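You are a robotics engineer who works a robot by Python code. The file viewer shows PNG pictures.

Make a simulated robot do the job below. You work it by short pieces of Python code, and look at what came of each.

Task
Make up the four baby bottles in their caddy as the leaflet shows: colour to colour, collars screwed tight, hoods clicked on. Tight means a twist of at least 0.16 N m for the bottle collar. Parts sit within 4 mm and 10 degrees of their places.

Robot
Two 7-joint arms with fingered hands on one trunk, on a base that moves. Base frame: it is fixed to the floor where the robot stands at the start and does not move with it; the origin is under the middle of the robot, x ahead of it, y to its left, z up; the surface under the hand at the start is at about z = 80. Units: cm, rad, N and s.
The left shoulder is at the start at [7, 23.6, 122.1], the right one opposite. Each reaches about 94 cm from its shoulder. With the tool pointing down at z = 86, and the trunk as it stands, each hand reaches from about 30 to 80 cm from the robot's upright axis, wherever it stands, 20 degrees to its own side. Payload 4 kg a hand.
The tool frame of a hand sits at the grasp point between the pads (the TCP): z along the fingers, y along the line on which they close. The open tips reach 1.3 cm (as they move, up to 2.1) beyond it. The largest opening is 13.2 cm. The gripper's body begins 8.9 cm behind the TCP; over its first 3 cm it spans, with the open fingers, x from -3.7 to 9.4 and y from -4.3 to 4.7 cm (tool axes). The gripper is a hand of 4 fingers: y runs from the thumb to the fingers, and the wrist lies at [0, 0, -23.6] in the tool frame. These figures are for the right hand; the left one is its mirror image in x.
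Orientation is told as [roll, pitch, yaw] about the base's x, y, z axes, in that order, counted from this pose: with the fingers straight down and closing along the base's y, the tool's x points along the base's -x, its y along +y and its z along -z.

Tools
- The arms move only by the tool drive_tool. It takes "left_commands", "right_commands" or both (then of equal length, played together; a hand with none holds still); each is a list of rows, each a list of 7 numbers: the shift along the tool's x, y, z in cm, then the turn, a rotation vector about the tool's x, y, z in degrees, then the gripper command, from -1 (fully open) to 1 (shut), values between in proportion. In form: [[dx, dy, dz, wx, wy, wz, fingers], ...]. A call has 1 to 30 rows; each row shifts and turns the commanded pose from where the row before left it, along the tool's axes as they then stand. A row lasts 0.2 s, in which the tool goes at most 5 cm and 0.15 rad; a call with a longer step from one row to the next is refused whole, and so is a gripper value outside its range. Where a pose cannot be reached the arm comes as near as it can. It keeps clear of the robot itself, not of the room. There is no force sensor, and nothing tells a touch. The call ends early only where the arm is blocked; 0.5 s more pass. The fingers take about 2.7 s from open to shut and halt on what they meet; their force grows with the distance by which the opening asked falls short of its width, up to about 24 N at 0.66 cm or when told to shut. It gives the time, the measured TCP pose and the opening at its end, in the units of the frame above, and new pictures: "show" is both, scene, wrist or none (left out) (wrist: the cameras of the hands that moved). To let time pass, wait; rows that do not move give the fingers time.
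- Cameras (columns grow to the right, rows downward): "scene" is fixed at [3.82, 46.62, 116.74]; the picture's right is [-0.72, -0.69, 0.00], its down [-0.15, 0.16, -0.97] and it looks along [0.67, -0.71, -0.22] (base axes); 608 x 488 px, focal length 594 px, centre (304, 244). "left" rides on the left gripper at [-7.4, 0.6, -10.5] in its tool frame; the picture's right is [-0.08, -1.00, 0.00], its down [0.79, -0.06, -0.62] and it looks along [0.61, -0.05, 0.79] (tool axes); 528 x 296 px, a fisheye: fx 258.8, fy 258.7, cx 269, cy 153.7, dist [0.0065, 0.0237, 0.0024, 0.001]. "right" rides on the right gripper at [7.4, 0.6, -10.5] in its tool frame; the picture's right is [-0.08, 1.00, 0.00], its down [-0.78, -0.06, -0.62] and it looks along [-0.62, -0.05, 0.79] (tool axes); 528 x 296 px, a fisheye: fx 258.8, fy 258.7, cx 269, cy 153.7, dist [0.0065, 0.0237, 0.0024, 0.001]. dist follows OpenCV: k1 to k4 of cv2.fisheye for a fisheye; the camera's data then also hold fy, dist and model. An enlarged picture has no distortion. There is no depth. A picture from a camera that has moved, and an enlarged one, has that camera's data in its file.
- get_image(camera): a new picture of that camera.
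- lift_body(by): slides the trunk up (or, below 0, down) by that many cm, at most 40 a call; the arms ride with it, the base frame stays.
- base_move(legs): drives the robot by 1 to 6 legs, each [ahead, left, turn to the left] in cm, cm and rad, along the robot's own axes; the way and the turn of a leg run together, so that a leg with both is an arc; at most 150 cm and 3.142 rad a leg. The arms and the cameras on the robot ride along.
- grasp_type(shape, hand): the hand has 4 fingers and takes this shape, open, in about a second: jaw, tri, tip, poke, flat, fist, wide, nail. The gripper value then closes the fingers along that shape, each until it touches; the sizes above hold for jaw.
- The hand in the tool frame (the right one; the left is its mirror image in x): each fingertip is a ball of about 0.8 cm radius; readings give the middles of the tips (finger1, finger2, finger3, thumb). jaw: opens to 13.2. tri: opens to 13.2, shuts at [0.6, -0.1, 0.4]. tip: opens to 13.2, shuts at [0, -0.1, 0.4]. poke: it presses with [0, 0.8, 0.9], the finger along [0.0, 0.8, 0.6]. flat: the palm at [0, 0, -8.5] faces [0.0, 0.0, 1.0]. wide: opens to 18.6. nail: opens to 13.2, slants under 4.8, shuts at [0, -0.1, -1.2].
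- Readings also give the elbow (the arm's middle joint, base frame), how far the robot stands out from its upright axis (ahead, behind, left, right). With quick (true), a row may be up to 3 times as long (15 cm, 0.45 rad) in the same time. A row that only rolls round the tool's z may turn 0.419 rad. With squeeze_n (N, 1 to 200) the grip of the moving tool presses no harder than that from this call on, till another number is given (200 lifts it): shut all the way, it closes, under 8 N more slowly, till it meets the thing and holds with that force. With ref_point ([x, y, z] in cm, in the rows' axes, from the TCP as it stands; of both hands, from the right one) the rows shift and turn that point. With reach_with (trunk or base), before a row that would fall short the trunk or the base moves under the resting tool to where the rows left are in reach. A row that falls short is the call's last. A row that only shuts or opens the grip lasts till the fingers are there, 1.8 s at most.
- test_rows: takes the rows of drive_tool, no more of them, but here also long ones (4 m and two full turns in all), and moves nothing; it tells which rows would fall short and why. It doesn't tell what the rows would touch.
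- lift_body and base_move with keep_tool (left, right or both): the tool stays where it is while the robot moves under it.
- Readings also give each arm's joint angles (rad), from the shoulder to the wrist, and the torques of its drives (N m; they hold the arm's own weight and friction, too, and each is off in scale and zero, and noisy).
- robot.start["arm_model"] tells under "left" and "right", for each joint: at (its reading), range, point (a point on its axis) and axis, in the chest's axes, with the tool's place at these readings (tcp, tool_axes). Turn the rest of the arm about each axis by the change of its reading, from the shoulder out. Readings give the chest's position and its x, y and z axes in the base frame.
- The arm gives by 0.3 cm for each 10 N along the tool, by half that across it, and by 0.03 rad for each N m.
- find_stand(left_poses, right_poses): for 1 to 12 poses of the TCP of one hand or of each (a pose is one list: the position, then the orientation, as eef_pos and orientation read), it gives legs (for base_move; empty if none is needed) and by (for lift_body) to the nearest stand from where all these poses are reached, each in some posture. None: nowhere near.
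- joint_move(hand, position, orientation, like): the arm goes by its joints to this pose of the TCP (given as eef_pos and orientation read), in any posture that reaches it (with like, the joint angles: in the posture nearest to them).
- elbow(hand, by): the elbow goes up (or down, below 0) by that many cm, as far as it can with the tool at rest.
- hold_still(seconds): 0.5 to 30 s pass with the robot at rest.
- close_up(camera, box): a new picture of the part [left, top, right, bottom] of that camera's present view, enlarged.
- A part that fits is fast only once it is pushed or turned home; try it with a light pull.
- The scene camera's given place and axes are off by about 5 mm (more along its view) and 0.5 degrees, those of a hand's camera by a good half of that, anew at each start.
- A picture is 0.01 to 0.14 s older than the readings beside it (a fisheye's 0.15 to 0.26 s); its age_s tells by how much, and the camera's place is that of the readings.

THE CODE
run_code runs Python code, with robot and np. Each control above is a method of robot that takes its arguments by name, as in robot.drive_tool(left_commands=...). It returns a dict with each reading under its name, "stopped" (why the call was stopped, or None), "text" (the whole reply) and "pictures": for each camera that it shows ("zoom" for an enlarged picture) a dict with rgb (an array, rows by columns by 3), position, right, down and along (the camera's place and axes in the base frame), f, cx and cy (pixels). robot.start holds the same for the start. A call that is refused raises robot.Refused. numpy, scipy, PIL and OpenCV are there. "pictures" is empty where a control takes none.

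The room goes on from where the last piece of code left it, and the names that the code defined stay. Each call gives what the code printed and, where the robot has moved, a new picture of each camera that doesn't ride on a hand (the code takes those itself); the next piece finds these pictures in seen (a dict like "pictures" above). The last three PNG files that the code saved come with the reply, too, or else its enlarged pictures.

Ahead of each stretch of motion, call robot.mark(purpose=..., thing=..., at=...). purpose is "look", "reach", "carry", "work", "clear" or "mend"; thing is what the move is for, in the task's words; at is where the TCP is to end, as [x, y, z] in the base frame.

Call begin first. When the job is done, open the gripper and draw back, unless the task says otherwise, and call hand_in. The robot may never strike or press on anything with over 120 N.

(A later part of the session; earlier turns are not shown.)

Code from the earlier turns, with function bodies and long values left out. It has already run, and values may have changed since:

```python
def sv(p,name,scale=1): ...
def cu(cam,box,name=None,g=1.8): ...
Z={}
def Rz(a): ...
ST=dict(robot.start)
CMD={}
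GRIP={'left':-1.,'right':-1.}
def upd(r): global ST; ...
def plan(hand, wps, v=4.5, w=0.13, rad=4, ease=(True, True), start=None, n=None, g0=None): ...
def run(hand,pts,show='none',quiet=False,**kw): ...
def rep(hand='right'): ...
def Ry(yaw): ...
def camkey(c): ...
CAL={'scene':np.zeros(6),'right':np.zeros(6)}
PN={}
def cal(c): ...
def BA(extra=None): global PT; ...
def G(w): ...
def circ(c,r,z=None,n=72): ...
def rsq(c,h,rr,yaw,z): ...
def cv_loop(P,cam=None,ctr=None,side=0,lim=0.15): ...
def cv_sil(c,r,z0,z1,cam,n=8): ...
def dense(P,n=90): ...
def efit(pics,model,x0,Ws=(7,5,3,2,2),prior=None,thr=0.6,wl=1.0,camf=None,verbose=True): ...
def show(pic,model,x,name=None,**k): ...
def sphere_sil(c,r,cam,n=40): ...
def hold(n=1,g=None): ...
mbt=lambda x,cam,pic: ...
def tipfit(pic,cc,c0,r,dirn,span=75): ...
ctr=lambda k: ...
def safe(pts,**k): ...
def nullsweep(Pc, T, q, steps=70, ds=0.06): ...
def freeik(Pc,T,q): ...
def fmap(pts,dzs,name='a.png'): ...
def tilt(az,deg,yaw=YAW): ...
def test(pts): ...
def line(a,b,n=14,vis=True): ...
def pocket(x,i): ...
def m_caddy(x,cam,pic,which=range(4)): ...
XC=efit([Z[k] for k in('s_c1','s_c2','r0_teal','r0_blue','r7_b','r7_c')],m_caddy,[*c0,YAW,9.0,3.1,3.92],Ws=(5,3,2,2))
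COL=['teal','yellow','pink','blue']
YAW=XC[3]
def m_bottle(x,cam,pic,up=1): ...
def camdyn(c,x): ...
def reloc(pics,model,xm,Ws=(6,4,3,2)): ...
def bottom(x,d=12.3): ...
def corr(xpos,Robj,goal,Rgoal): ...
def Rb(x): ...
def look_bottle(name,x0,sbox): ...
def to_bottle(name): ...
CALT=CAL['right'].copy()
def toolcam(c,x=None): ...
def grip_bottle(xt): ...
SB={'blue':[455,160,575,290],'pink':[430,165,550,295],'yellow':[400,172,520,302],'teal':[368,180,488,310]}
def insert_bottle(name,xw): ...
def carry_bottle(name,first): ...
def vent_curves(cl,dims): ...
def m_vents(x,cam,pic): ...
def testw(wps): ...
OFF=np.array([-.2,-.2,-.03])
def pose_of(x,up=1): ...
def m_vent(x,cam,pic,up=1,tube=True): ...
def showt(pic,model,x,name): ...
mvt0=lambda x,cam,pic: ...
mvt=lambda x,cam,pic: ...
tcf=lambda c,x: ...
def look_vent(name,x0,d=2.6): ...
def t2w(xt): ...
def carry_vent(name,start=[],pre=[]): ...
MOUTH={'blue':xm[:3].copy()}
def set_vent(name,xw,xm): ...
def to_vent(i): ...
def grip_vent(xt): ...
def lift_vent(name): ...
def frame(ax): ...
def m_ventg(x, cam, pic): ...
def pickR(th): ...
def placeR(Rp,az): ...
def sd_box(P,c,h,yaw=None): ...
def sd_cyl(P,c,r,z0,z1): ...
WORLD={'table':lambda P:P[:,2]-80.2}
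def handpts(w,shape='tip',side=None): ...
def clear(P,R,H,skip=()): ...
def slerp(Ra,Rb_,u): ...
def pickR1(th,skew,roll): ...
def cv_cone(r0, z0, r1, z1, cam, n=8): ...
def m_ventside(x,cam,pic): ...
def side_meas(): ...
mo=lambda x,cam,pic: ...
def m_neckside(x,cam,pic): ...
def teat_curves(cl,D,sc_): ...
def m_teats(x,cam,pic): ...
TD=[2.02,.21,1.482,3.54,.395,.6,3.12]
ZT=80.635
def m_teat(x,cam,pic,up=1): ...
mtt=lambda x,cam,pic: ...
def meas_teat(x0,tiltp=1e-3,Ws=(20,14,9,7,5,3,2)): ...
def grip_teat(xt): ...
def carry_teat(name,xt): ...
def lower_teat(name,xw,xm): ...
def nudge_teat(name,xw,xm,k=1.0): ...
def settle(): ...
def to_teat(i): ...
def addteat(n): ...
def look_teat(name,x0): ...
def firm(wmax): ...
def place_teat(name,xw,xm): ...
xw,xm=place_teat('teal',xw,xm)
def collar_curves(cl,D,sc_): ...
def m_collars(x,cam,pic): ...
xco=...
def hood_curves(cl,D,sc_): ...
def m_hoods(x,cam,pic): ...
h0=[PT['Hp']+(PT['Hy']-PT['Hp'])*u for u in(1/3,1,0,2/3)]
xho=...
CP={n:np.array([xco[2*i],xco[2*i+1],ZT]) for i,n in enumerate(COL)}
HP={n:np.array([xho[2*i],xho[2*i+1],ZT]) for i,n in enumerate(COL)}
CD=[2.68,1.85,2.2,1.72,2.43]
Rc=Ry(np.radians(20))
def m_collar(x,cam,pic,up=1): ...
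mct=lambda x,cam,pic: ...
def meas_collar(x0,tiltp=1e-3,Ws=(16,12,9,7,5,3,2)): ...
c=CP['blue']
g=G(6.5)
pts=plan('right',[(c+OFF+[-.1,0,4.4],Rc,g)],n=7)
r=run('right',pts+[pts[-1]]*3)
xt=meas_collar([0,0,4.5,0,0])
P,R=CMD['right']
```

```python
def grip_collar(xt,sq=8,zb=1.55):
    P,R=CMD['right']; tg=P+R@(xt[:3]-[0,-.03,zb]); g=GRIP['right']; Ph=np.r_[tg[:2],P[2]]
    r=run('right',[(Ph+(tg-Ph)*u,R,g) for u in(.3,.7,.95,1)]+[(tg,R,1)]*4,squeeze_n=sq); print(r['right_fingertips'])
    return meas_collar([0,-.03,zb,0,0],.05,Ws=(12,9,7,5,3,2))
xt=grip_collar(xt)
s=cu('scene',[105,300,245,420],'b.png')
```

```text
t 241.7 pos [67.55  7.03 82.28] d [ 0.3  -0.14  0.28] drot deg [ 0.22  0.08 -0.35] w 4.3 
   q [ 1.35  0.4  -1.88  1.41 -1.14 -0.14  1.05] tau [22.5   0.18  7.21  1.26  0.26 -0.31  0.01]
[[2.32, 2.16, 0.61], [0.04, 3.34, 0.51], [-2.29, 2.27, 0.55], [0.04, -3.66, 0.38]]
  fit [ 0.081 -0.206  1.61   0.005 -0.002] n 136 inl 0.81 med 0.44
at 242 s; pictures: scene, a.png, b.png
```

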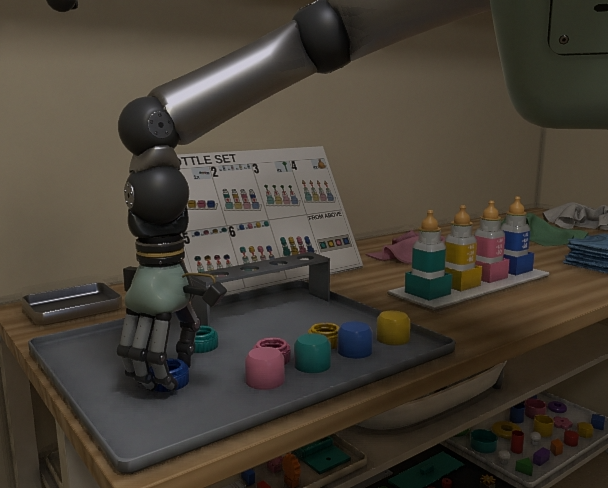

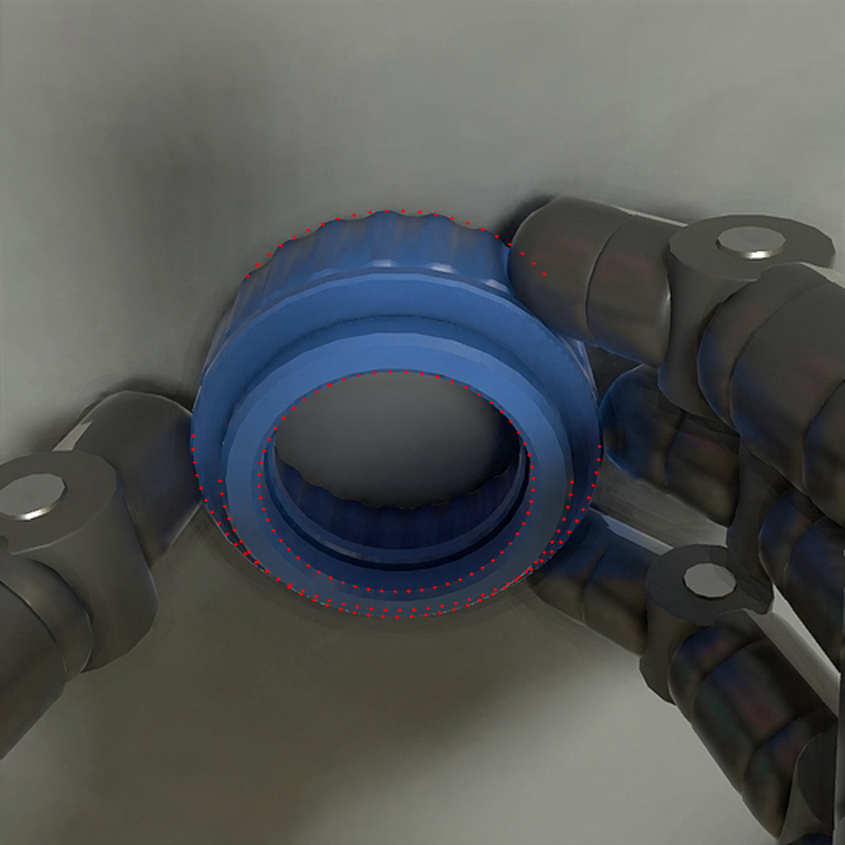

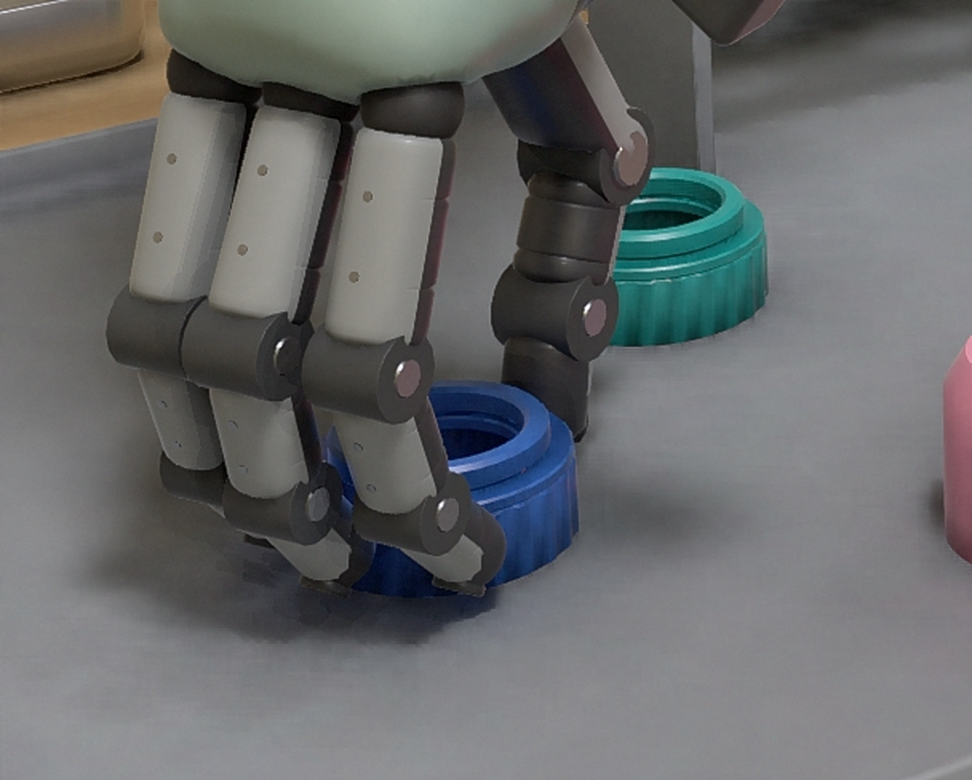

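```python
def yawpath(P,y0,y1,dz=0,step=25):
    n=int(np.ceil(abs(y1-y0)/step)); return [(P+[0,0,dz*k/n],Ry(np.radians(y0+(y1-y0)*k/n)),1) for k in range(1,n+1)]
P,R=CMD['right']; q=MOUTH['blue']
for y0 in(130,140,150):
    w=[(P+[0,0,7],R,1),([68,-24,93],tilt(np.radians(70),6,np.radians(55)),1),([68.5,-44,99],tilt(np.radians(70),9,np.radians(90)),1),([q[0]+6,q[1]+3,100.3],Ry(np.radians(y0-10)),1),([q[0],q[1],100],Ry(np.radians(y0)),1),([q[0],q[1],94.5],Ry(np.radians(y0)),1)]
    for y1 in(-160,-175,-185):
        print(y0,y1,testw(w+yawpath(np.array([q[0],q[1],94.5]),y0,y1,-.6,60))[:140])
```

```text
130 -160 every row is in reach
130 -175 every row is in reach
130 -185 every row is in reach
140 -160 every row is in reach
140 -175 every row is in reach
140 -185 every row is in reach
150 -160 right hand would fall short: row 4 (row 4: joint 5, 7 at its end (1 is at the shoulder); short by 0.3 cm and 0.017 rad; another posture of t
150 -175 right hand would fall short: row 4 (row 4: joint 5, 7 at its end (1 is at the shoulder); short by 0.3 cm and 0.017 rad; another posture of t
150 -185 right hand would fall short: row 4 (row 4: joint 5, 7 at its end (1 is at the shoulder); short by 0.3 cm and 0.017 rad; another posture of t
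at 242 s; pictures: scene
```

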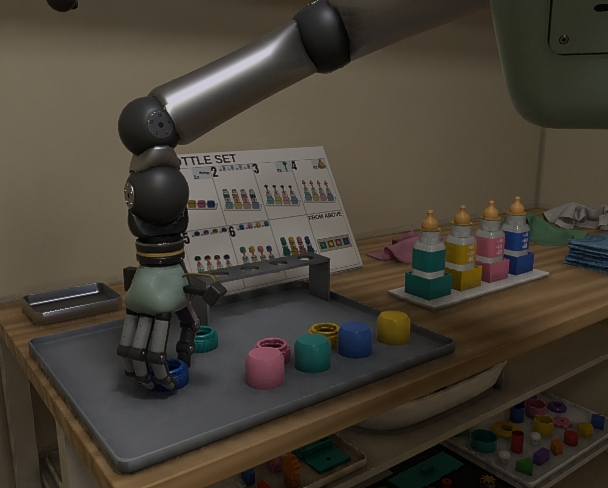

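```python
def carry_collar(name,xt,y0,ya,first=[]):
    P,R=CMD['right']; q=MOUTH[name]; Re=Ry(np.radians(y0)); e=np.r_[q[:2]-.12,95.9]-Re@xt[:3]; top=np.r_[e[:2],100.1]
    f=lambda u:np.radians(ya+(y0-ya)*u)
    wps=[(P+[0,0,6.5],R,1)]+first+[([68,-26,94],tilt(np.radians(70),7,f(.33)),1)]
    wps+=[([68.8,-44,99.5],tilt(np.radians(70),9,f(.62 if name!='yellow' else .72)),1),([q[0]+6,q[1]+3,100.3],Ry(f(.93)),1)] if name!='teal' else [([65.5,-40,100.3],tilt(np.radians(70),9,f(.8)),1)]
    wps+=[(top,Re,1)]
    pts=plan('right',wps,v=4.0,w=.135,rad=3); HT=np.vstack([handpts(5.3,'jaw',1.6)]+[[[2.4*np.cos(a_),2.4*np.sin(a_),1.3,.35] for a_ in np.arange(0,6.3,.3)]])
    c=min(clear(p_,R_,HT,skip=('tray','table','collar '+name))[0] for p_,R_,_ in pts[2:]); print(c); assert c[0]>.4
    pts+=plan('right',[(e,Re,1)],v=1.6,start=pts[-1][:2])
    robot.mark(purpose='carry',thing=name+' collar',at=[q[0],q[1],94.5])
    r=safe(pts); WORLD.pop('collar '+name); settle(); print(ST['right_fingertips'])
xt0=xt.copy(); carry_collar('blue',xt,135,20)
xt=meas_collar(xt0,.05,Ws=(12,9,7,5,3,2))
s=cu('scene',[465,170,565,270],'b.png')
Z['tmp']=robot.get_image(camera='right')['pictures']['right']; sv(Z['tmp'],'c.png',2)
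```

```text
(1.17, 'top blue', (-1.0, 2.0, 1.0))
t 249.5 pos [ 57.8  -74.35  97.54] d [-0.12 -0.02  0.03] drot deg [ 0.16  0.24 -0.41] w 4.26 
   q [ 0.43  1.83 -1.32  0.98 -0.92  0.65 -2.55] tau [ 1.95 22.42  4.15 -5.33  0.1  -0.24  0.07]
[[2.29, 2.13, 0.43], [-0.04, 3.22, 0.44], [-2.36, 2.2, 0.42], [0.05, -3.43, 0.31]]
  fit [ 0.102 -0.095  1.552 -0.002 -0.002] n 138 inl 0.76 med 0.48
at 250 s; pictures: scene, a.png, b.png, c.png
```

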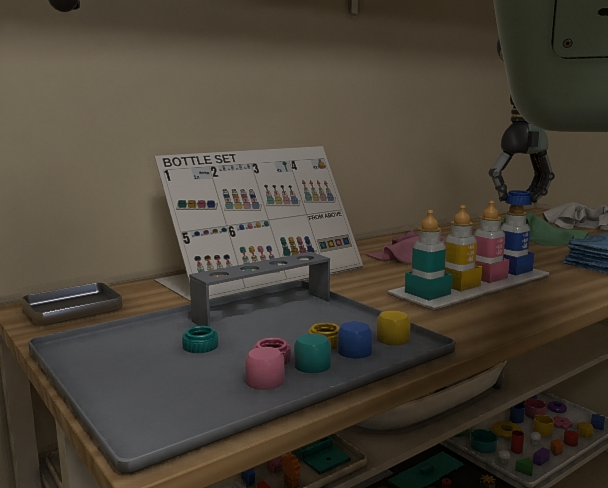

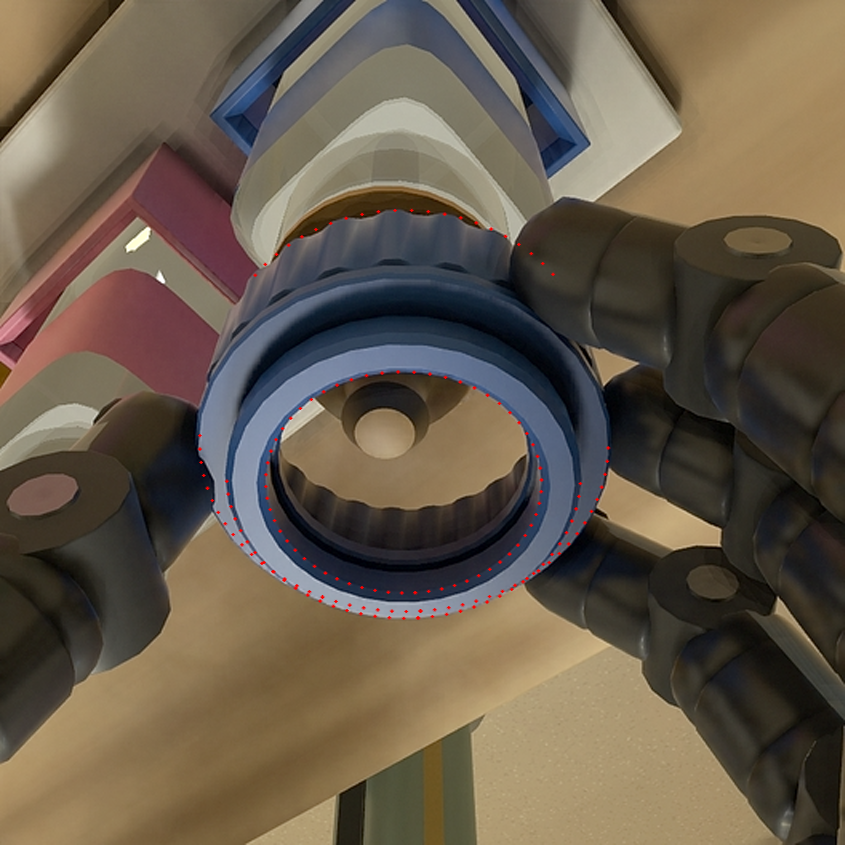

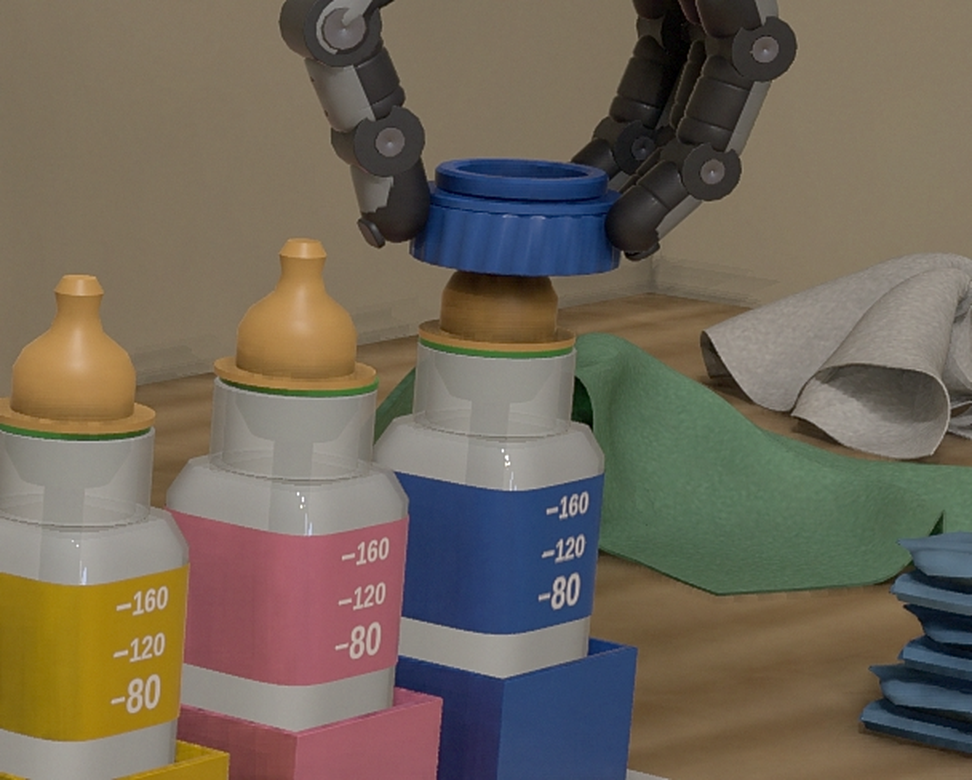

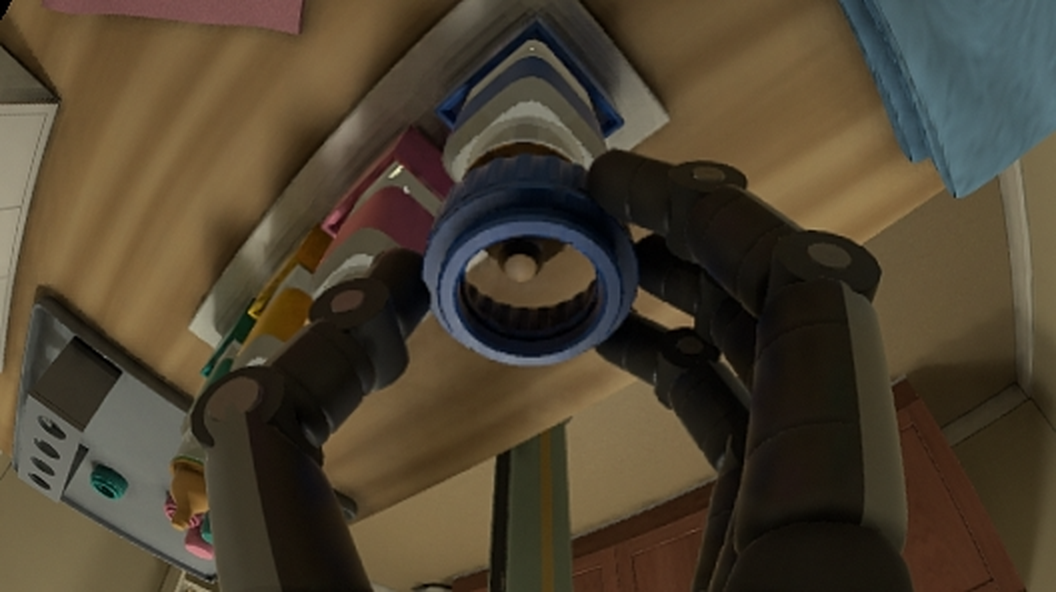

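```python
def m_station(x,cam,pic,name=None):
    cs=m_caddy(XC,cam,pic); o=MOUTH[name]
    cs+=[cv_loop(dense(rsq(o,2.54,1.2,YAW,o[2]-d),140),cam,side=1,lim=.25) for d in(3.373,7.365)]
    return cs
def m_teatb(x,cam,pic):
    o=np.array(x[:3]); cs=teat_curves(cam-o,TD,camkey(pic)=='scene')
    cs=[cs[1],cs[2]]+(cs[3:5] if camkey(pic)=='scene' else [])
    return [(P+o,T,m_) for P,T,m_ in cs]
def look_collar(name,x0,teat=True,wait=True):
    if wait: settle()
    a=cu('right',[150,0,390,240]); b=SB[name]; s=cu('scene',[b[0]+15,b[1]+15,b[2]-15,b[1]+105])
    reloc([a],lambda _,cam,pic:m_station(_,cam,pic,name),None,Ws=(8,6,4,3,2))
    mb=lambda x,cam,pic:m_bottle(x,cam,pic)[(0 if camkey(pic)=='scene' else 2):]
    xb_=efit([a,s],mb,[*MOUTH[name],YAW,0,0],Ws=(8,5,3,2,2),prior=[1,1,.05,1,.01,.01])
    x=efit([a,s],m_collar,x0,Ws=(14,10,7,5,3,2,2),prior=[9,9,9,.2,.2])
    print('mouth',xb_[:3],'byaw %.1f'%np.degrees(xb_[3]-YAW),'btilt',np.degrees(xb_[4:]),'collar-mouth',x[:3]-xb_[:3],'tilt',np.degrees(x[3:]))
    xe=None
    if teat: xe=efit([a,s],m_teatb,xb_[:3]+[0,0,.21],Ws=(8,5,3,2),prior=[1,1,.05]); print('teat-mouth',xe-xb_[:3])
    both=lambda _,cam,pic:mb(xb_,cam,pic)+m_collar(x,cam,pic)+(m_teatb(xe,cam,pic) if teat else [])
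    show(s,both,x,'a.png');show(a,both,x,'b.png'); return x,xb_
xw,xm=look_collar('blue',t2w(xt),wait=False)
```

```text
fit [-0.178  0.014 -0.189  0.001 -0.002 -0.001] n 180 inl 0.83 med 0.29
  fit [ 58.226 -74.321  93.55   -0.166  -0.008   0.003] n 252 inl 0.94 med 0.32
  fit [ 57.894 -74.254  96.002   0.011   0.   ] n 205 inl 0.64 med 0.63
mouth [ 58.23 -74.32  93.55] byaw -0.3 btilt [-0.46  0.18] collar-mouth [-0.33  0.07  2.45] tilt [0.63 0.02]
  fit [ 58.174 -74.214  93.781] n 75 inl 0.89 med 0.47
teat-mouth [-0.05  0.11  0.23]
at 250 s; pictures: a.png, b.png
```

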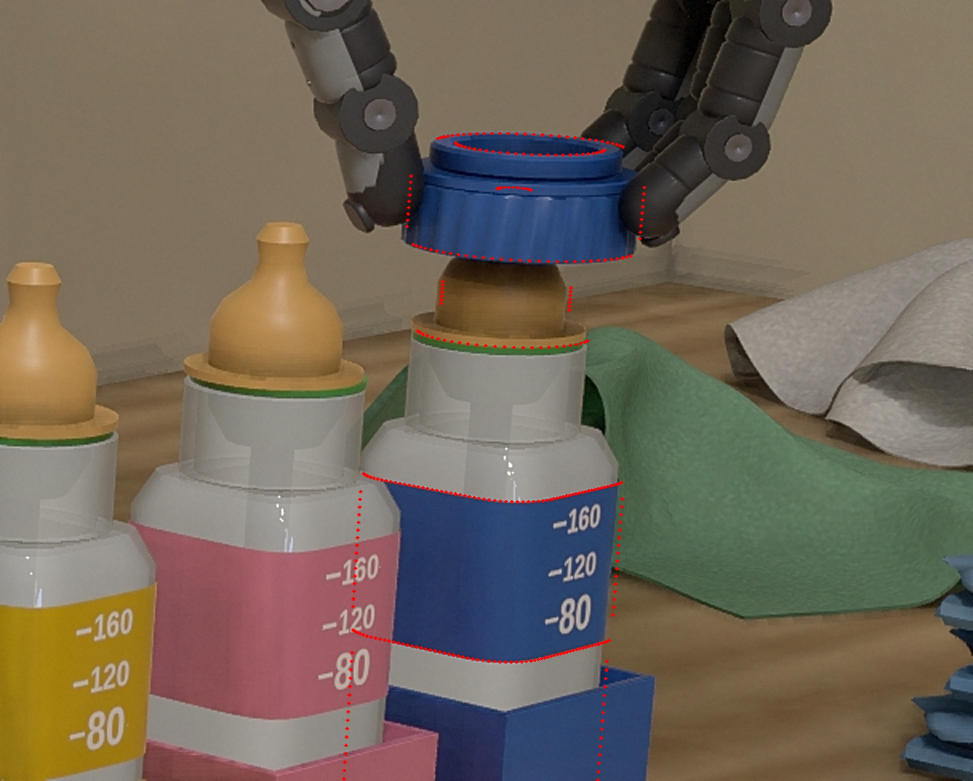

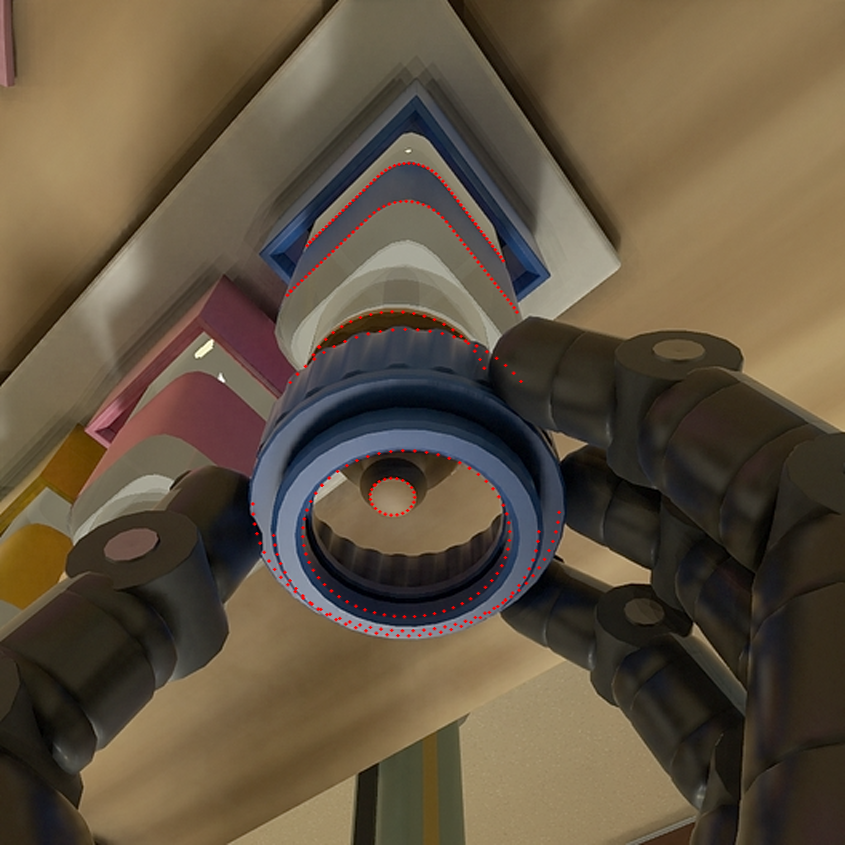

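```python
P,R=CMD['right']; Pn=P+[.31,.03,-1.7]; Ph=np.r_[Pn[:2],P[2]]
run('right',[(Ph+(Pn-Ph)*u,R,1) for u in(.2,.6,.9,1)])
xw,xm=look_collar('blue',np.r_[MOUTH['blue']+[0,0,.75],0,0])
```

```text
t 251.2 pos [ 58.17 -74.35  95.81] d [-0.06 -0.05 -0.  ] drot deg [ 0.24  0.32 -0.3 ] w 4.26 
   q [ 0.43  1.79 -1.33  0.95 -0.89  0.65 -2.54] tau [ 2.92 23.1   3.55 -4.69  0.23 -0.47  0.14]
  fit [-0.015 -0.136 -0.146  0.002 -0.002  0.   ] n 190 inl 0.79 med 0.44
  fit [ 58.229 -74.112  93.581  -0.15   -0.     -0.003] n 214 inl 0.94 med 0.20
  fit [ 58.063 -74.474  94.151   0.001   0.021] n 215 inl 0.81 med 0.48
mouth [ 58.23 -74.11  93.58] byaw 0.6 btilt [-0.02 -0.19] collar-mouth [-0.17 -0.36  0.57] tilt [0.07 1.21]
  fit [ 58.117 -74.045  93.631] n 63 inl 0.84 med 0.43
teat-mouth [-0.11  0.07  0.05]
at 252 s; pictures: scene, a.png, b.png
```

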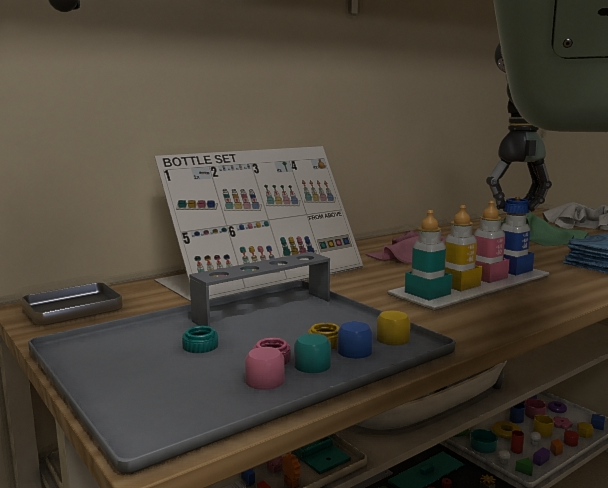

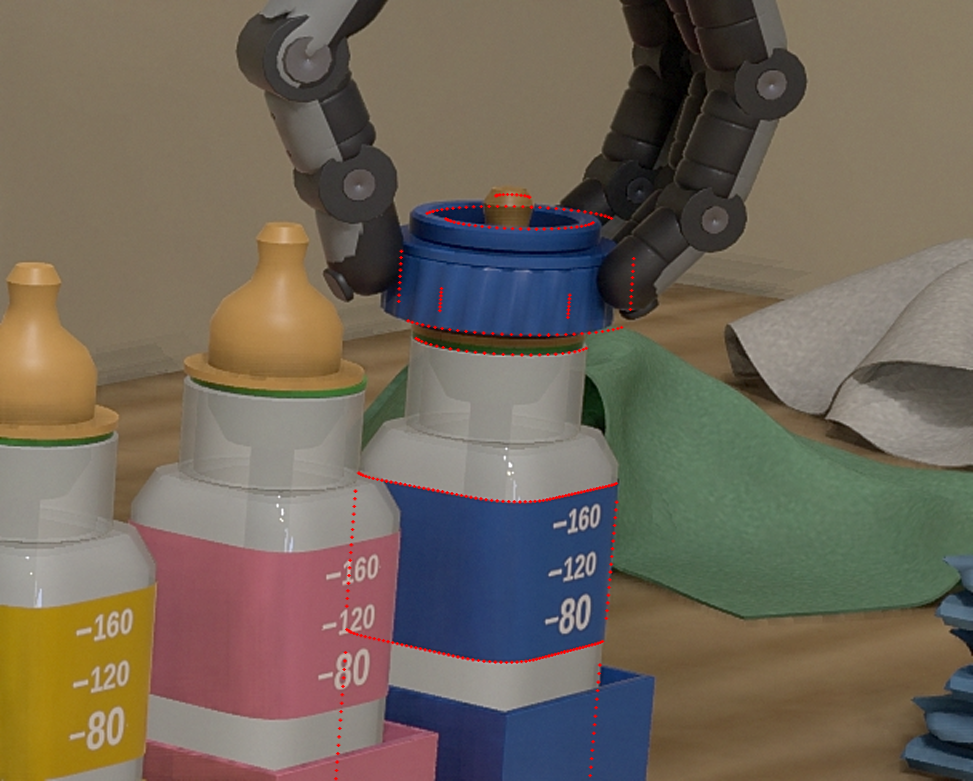

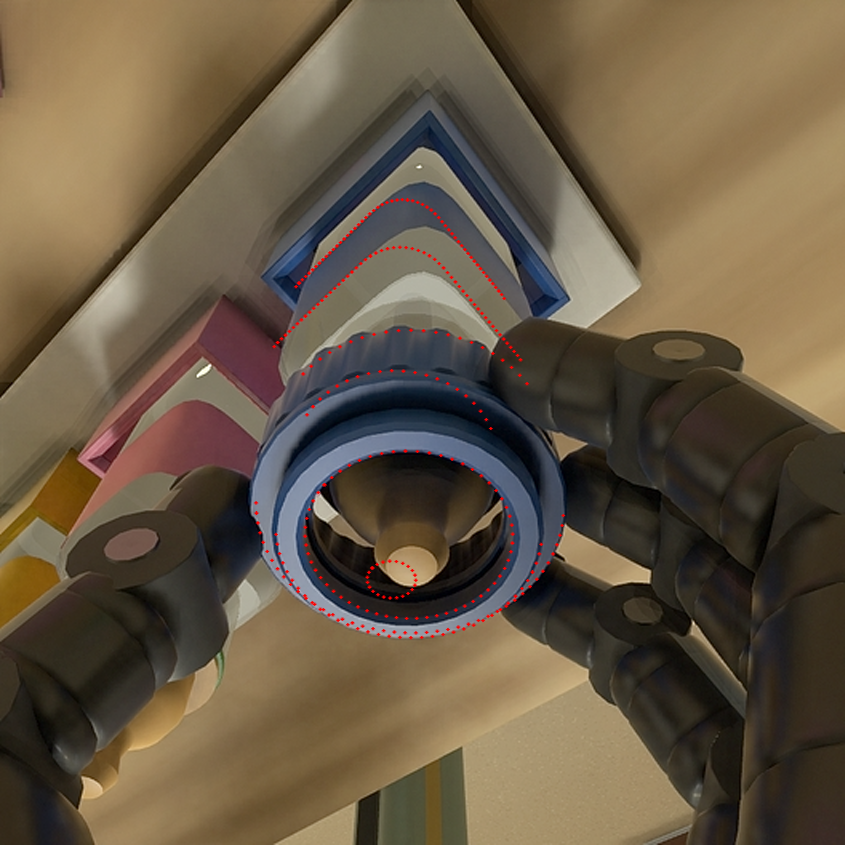

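```python
OFFC=np.array([-.12,-.17,0])
def reloc2(pics,model,Ws=(12,9,6,4,3,2)):
    c=pics[0]; B=np.array([c['right'],c['down'],c['along']]).T
    x0=CALT-CAL['right']; x0[:3]+=B.T@(-OFFC)
    x=efit(pics,model,x0,camf=camdyn,prior=[.15,.15,.15,.0015,.0015,.0015],Ws=Ws); PN[camkey(c)]=x
    print('  world shift',B@(x-(CALT-CAL['right']))[:3]); return x
def look_collar(name,x0,teat=True,wait=True):
    if wait: settle()
    a=cu('right',[150,0,390,240]); b=SB[name]; s=cu('scene',[b[0]+15,b[1]+15,b[2]-15,b[1]+105])
    reloc2([a],lambda _,cam,pic:m_caddy(XC,cam,pic,which=[i for i in range(4) if abs(i-COL.index(name))<=1]))
    mb=lambda x,cam,pic:m_bottle(x,cam,pic)[(0 if camkey(pic)=='scene' else 2):]
    xb_=efit([a,s],mb,[*MOUTH[name],YAW,0,0],Ws=(8,5,3,2,2),prior=[1,1,.05,1,.01,.01])
    x=efit([a,s],m_collar,x0,Ws=(14,10,7,5,3,2,2),prior=[9,9,9,.2,.2])
    print('mouth',xb_[:3],'byaw %.1f'%np.degrees(xb_[3]-YAW),'btilt',np.degrees(xb_[4:]),'collar-mouth',x[:3]-xb_[:3],'tilt',np.degrees(x[3:]))
    mt_=lambda x,cam,pic:m_teatb(x,cam,pic)[1:2]
    xe=efit([a,s],mt_,xb_[:3]+[0,0,.21],Ws=(8,5,3,2),prior=[1,1,.1]); print('teat-mouth',xe-xb_[:3])
    both=lambda _,cam,pic:mb(xb_,cam,pic)+m_collar(x,cam,pic)+mt_(xe,cam,pic)+m_caddy(XC,cam,pic,which=[COL.index(name)])
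    show(s,both,x,'a.png');show(a,both,x,'b.png'); return x,xb_
xw,xm=look_collar('blue',np.r_[MOUTH['blue']+[0,0,.75],0,0],wait=False)
```

```text
fit [-0.327  0.103 -0.289 -0.     0.    -0.001] n 96 inl 0.80 med 0.41
  world shift [0.12 0.06 0.34]
  fit [ 58.242 -74.312  93.55   -0.159  -0.008   0.001] n 244 inl 0.97 med 0.25
  fit [ 58.302 -74.129  94.248  -0.004  -0.023] n 182 inl 0.84 med 0.52
mouth [ 58.24 -74.31  93.55] byaw 0.1 btilt [-0.43  0.07] collar-mouth [0.06 0.18 0.7 ] tilt [-0.21 -1.32]
  fit [ 58.151 -74.152  93.818] n 32 inl 0.69 med 0.37
teat-mouth [-0.09  0.16  0.27]
at 252 s; pictures: a.png, b.png
```

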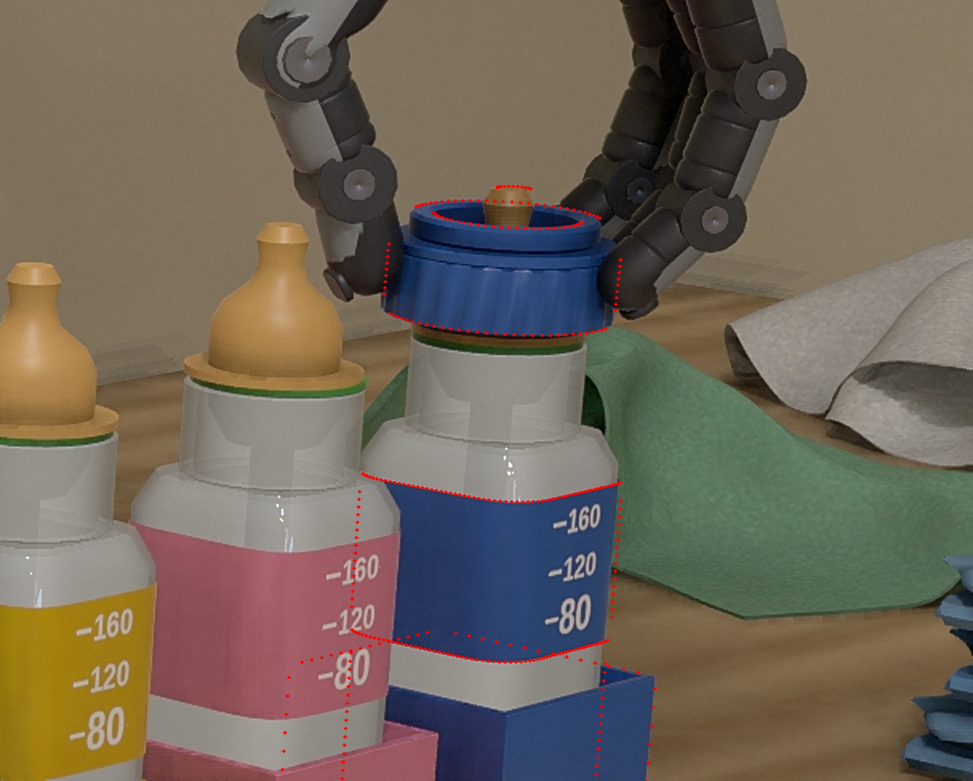

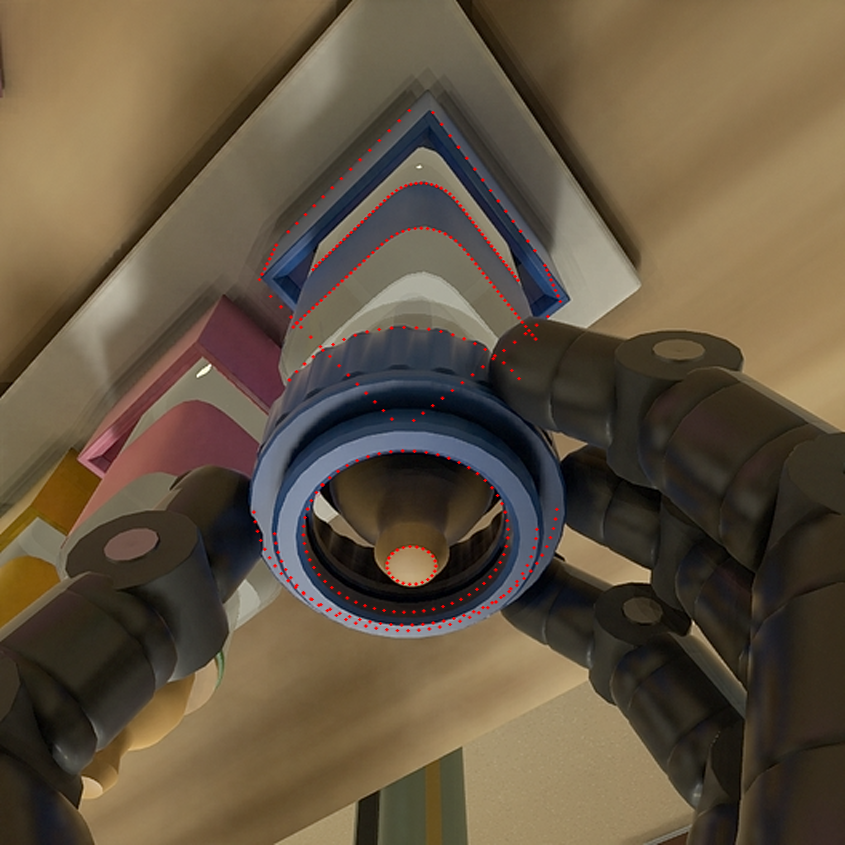

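```python
def m_ring(x,cam,pic,D=None):
    D=D or RD; R=pose_of(x,-1); cl=R.T@(cam-x[:3]); o=np.zeros(3)
    cs=[cv_loop(circ(o,D[0],2.43,n=70),cl,side=1,lim=-2),cv_loop(circ(o,D[1],2.43,n=70),cl,side=1,lim=.1),cv_loop(circ(o,D[2],D[3],n=80),cl,side=-1,lim=.3),cv_loop(circ(o,2.64,0,n=80),cl,side=1,lim=.6),cv_loop(circ(o,D[4],D[5],n=80),cl,side=1,lim=.2)]
    return [(x[:3]+P@R.T,T@R.T,m_) for P,T,m_ in cs]
a=cu('right',[170,40,370,230])
xr=efit([a],lambda x,cam,pic:m_ring(np.r_[x[:3],0,0],cam,pic,list(x[3:])),[.1,-.095,1.55,1.72,2.08,2.2,2.33,2.62,1.87],camf=tcf,prior=[9,9,.01,1,1,1,.05,1,.1],Ws=(5,4,3,2,2))
RD=list(xr[3:]); showt(a,m_ring,np.r_[xr[:3],0,0],'a.png')
def rel_collar(name,xt,hb=None,pic='b.png'):
    # offset of the bottle's axis from the collar's, in the world; hb: collar underside above the mouth
    a=cu('right',[150,0,390,240]); P,R=CMD['right']; b=SB[name]; s=cu('scene',[b[0]+15,b[1]+15,b[2]-15,b[1]+105])
    x=efit([a],m_ring,xt,camf=tcf,prior=[9,9,.05,.02,.02],Ws=(8,5,3,2,2),verbose=False)
    xs=efit([s],m_collar,np.r_[P+R@x[:3]-OFFC,0,0],prior=[9,.02,9,.01,.01],Ws=(12,8,5,3,2),verbose=False); hb=xs[2]-MOUTH[name][2]
    v=MOUTH[name]-cal(s)['position']; v[2]=0; v/=np.linalg.norm(v); lat=np.array([v[1],-v[0],0])
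    yw=np.arctan2(R[1,1],R[0,1])-np.pi/2; zm=x[2]+hb
    mb=lambda y,cam,pic:m_bottle(y,cam,pic,-1)[2:]
    m0=R.T@(MOUTH[name]+OFFC-P); xb_=efit([a],mb,[m0[0],m0[1],zm,YAW-yw,0,0],camf=tcf,prior=[9,9,.01,1,.002,.002],Ws=(16,12,8,5,3,2),verbose=False)
    mt_=lambda y,cam,pic:[(y[:3]+circ(np.zeros(3),.395,n=24),np.gradient(circ(np.zeros(3),.395,n=24),axis=0),np.ones(24,bool))]
    xe=efit([a],mt_,[xb_[0],xb_[1],zm-3.75],camf=tcf,prior=[9,9,.01],Ws=(10,7,5,3,2),verbose=False)
    d1=R@(xb_[:3]-x[:3]); d2=R@(xe-x[:3])
    xn=efit([s],lambda y,cam,pic:m_bottle(y,cam,pic),[*MOUTH[name],YAW,0,0],prior=[1,.02,.05,.2,.003,.003],Ws=(8,5,3,2),verbose=False)
    print('collar in tool',x,'underside above mouth %.2f'%hb,'\n bottle-collar',d1[:2],'nipple-collar',d2[:2],'| sideways: scene %.2f band %.2f nipple %.2f'%((xn[:3]-xs[:3])@lat,d1@lat,d2@lat),'bottle yaw %.1f'%np.degrees(xb_[3]+yw-YAW))
    showt(a,lambda _,cam,pic:m_ring(x,cam,pic)+mb(xb_,cam,pic)+mt_(xe,cam,pic),0,pic); show(s,m_collar,xs,'c.png')
    return x,hb,d1,d2,(xn[:3]-xs[:3])@lat,lat
xt,hb,d1,d2,sl_,lat=rel_collar('blue',np.r_[xr[:3],0,0])
```

```text
fit [ 0.11  -0.092  1.551  1.699  2.055  2.132  2.475  2.616  1.942] n 167 inl 0.92 med 0.26
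collar in tool [ 0.12 -0.11  1.54  0.01  0.  ] underside above mouth 0.66 
 bottle-collar [-0.04 -0.16] nipple-collar [-0.06 -0.06] | sideways: scene 0.07 band 0.10 nipple 0.08 bottle yaw 0.6
at 252 s; pictures: a.png, b.png, c.png
```

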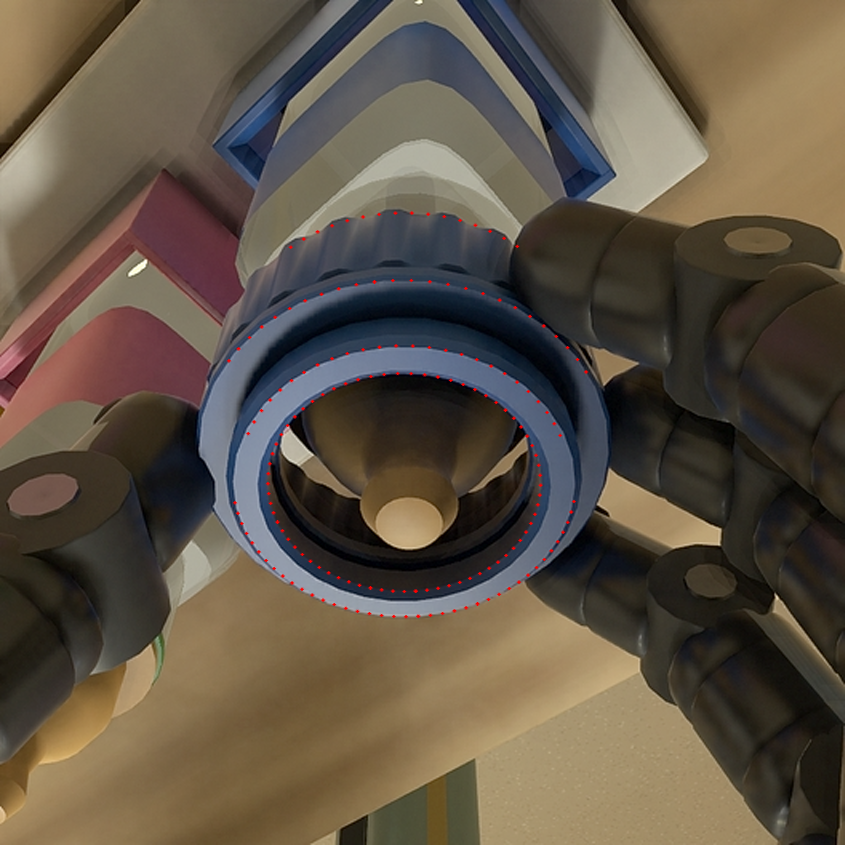

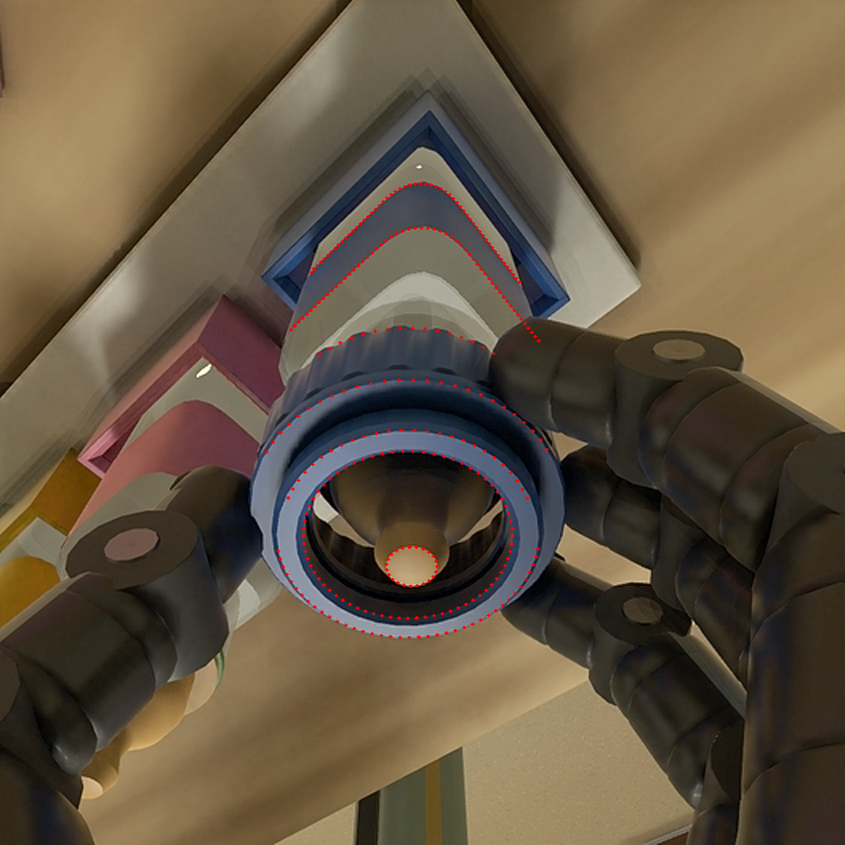

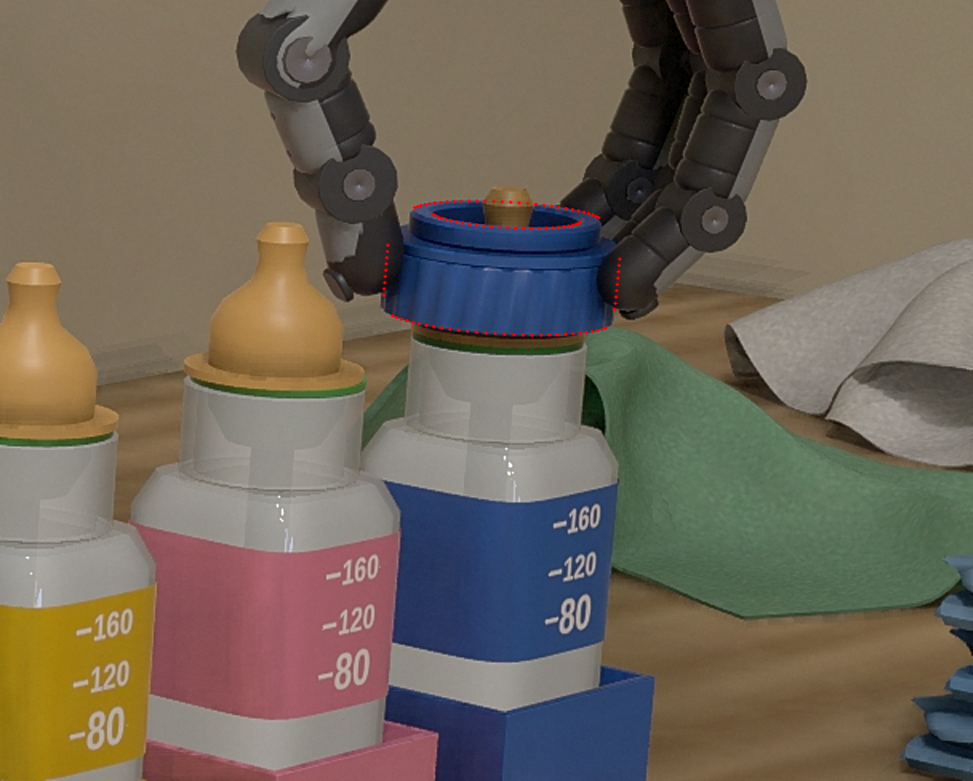

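```python
def scene_collar(name,pic='a.png',h0=None):
    b=SB[name]; s=cu('scene',[b[0]+20,b[1]+30,b[2]-20,b[1]+110]); P,R=CMD['right']
    c0=np.r_[MOUTH[name][:2],(P[2]-1.55) if h0 is None else MOUTH[name][2]+h0]
    xs=efit([s],m_collar,np.r_[c0,0,0],prior=[9,.02,9,.02,.02],Ws=(14,10,8,5,3,2),verbose=False)
    xn=efit([s],m_bottle,[*MOUTH[name],YAW,0,0],prior=[1,.02,.05,.2,.02,.02],Ws=(10,8,5,3,2),verbose=False)
    print('underside %.2f'%(xs[2]-MOUTH[name][2]),'cmd %.2f'%(P[2]-MOUTH[name][2]),'collar dx %.2f'%(xs[0]-MOUTH[name][0]),'tilt',np.degrees(xs[3:]),'| bottle dx %.2f dz %.2f yaw %.1f'%(xn[0]-MOUTH[name][0],xn[2]-MOUTH[name][2],np.degrees(xn[3]-YAW)),'tilt',np.degrees(xn[4:]))
    show(s,lambda _,cam,pic:m_collar(xs,cam,pic)+m_caddy(XC,cam,pic,which=[COL.index(name)]),0,pic); return xs[2]-MOUTH[name][2]
P,R=CMD['right']; Pn=P+[-.05,-.11,-1.25]; Ph=np.r_[Pn[:2],P[2]]
robot.mark(purpose='work',thing='blue collar',at=list(Pn))
run('right',[(Ph+(Pn-Ph)*u,R,1) for u in(.1,.4,.7,1,1)]); settle(); rep()
scene_collar('blue'); xt=meas_collar(xt,.05,Ws=(8,5,3,2)); scene_collar('blue','b.png')
```

```text
t 253.0 pos [ 58.17 -74.66  94.63] d [-0.01 -0.25  0.07] drot deg [ 0.16  0.32 -0.3 ] w 4.23 
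   q [ 0.43  1.76 -1.35  0.93 -0.86  0.65 -2.53] tau [ 1.81 21.01  3.38 -4.59  0.07 -0.32  0.08]
t 253.5 pos [ 58.17 -74.65  94.62] d [-0.01 -0.24  0.06] drot deg [ 0.16  0.32 -0.3 ] w 4.23 
   q [ 0.43  1.76 -1.35  0.93 -0.86  0.65 -2.53] tau [ 2.3  21.42  3.01 -4.46  0.02 -0.29  0.1 ]
underside -0.49 cmd 0.98 collar dx 0.07 tilt [-0.47 -0.79] | bottle dx 0.07 dz 0.02 yaw 0.0 tilt [-0.32 -0.81]
  fit [ 0.077 -0.114  1.524  0.006 -0.008] n 148 inl 0.59 med 0.61
underside -0.49 cmd 0.98 collar dx 0.06 tilt [-0.47 -0.75] | bottle dx 0.06 dz 0.02 yaw -0.0 tilt [-0.33 -0.87]
at 253 s; pictures: scene, a.png, b.png
```

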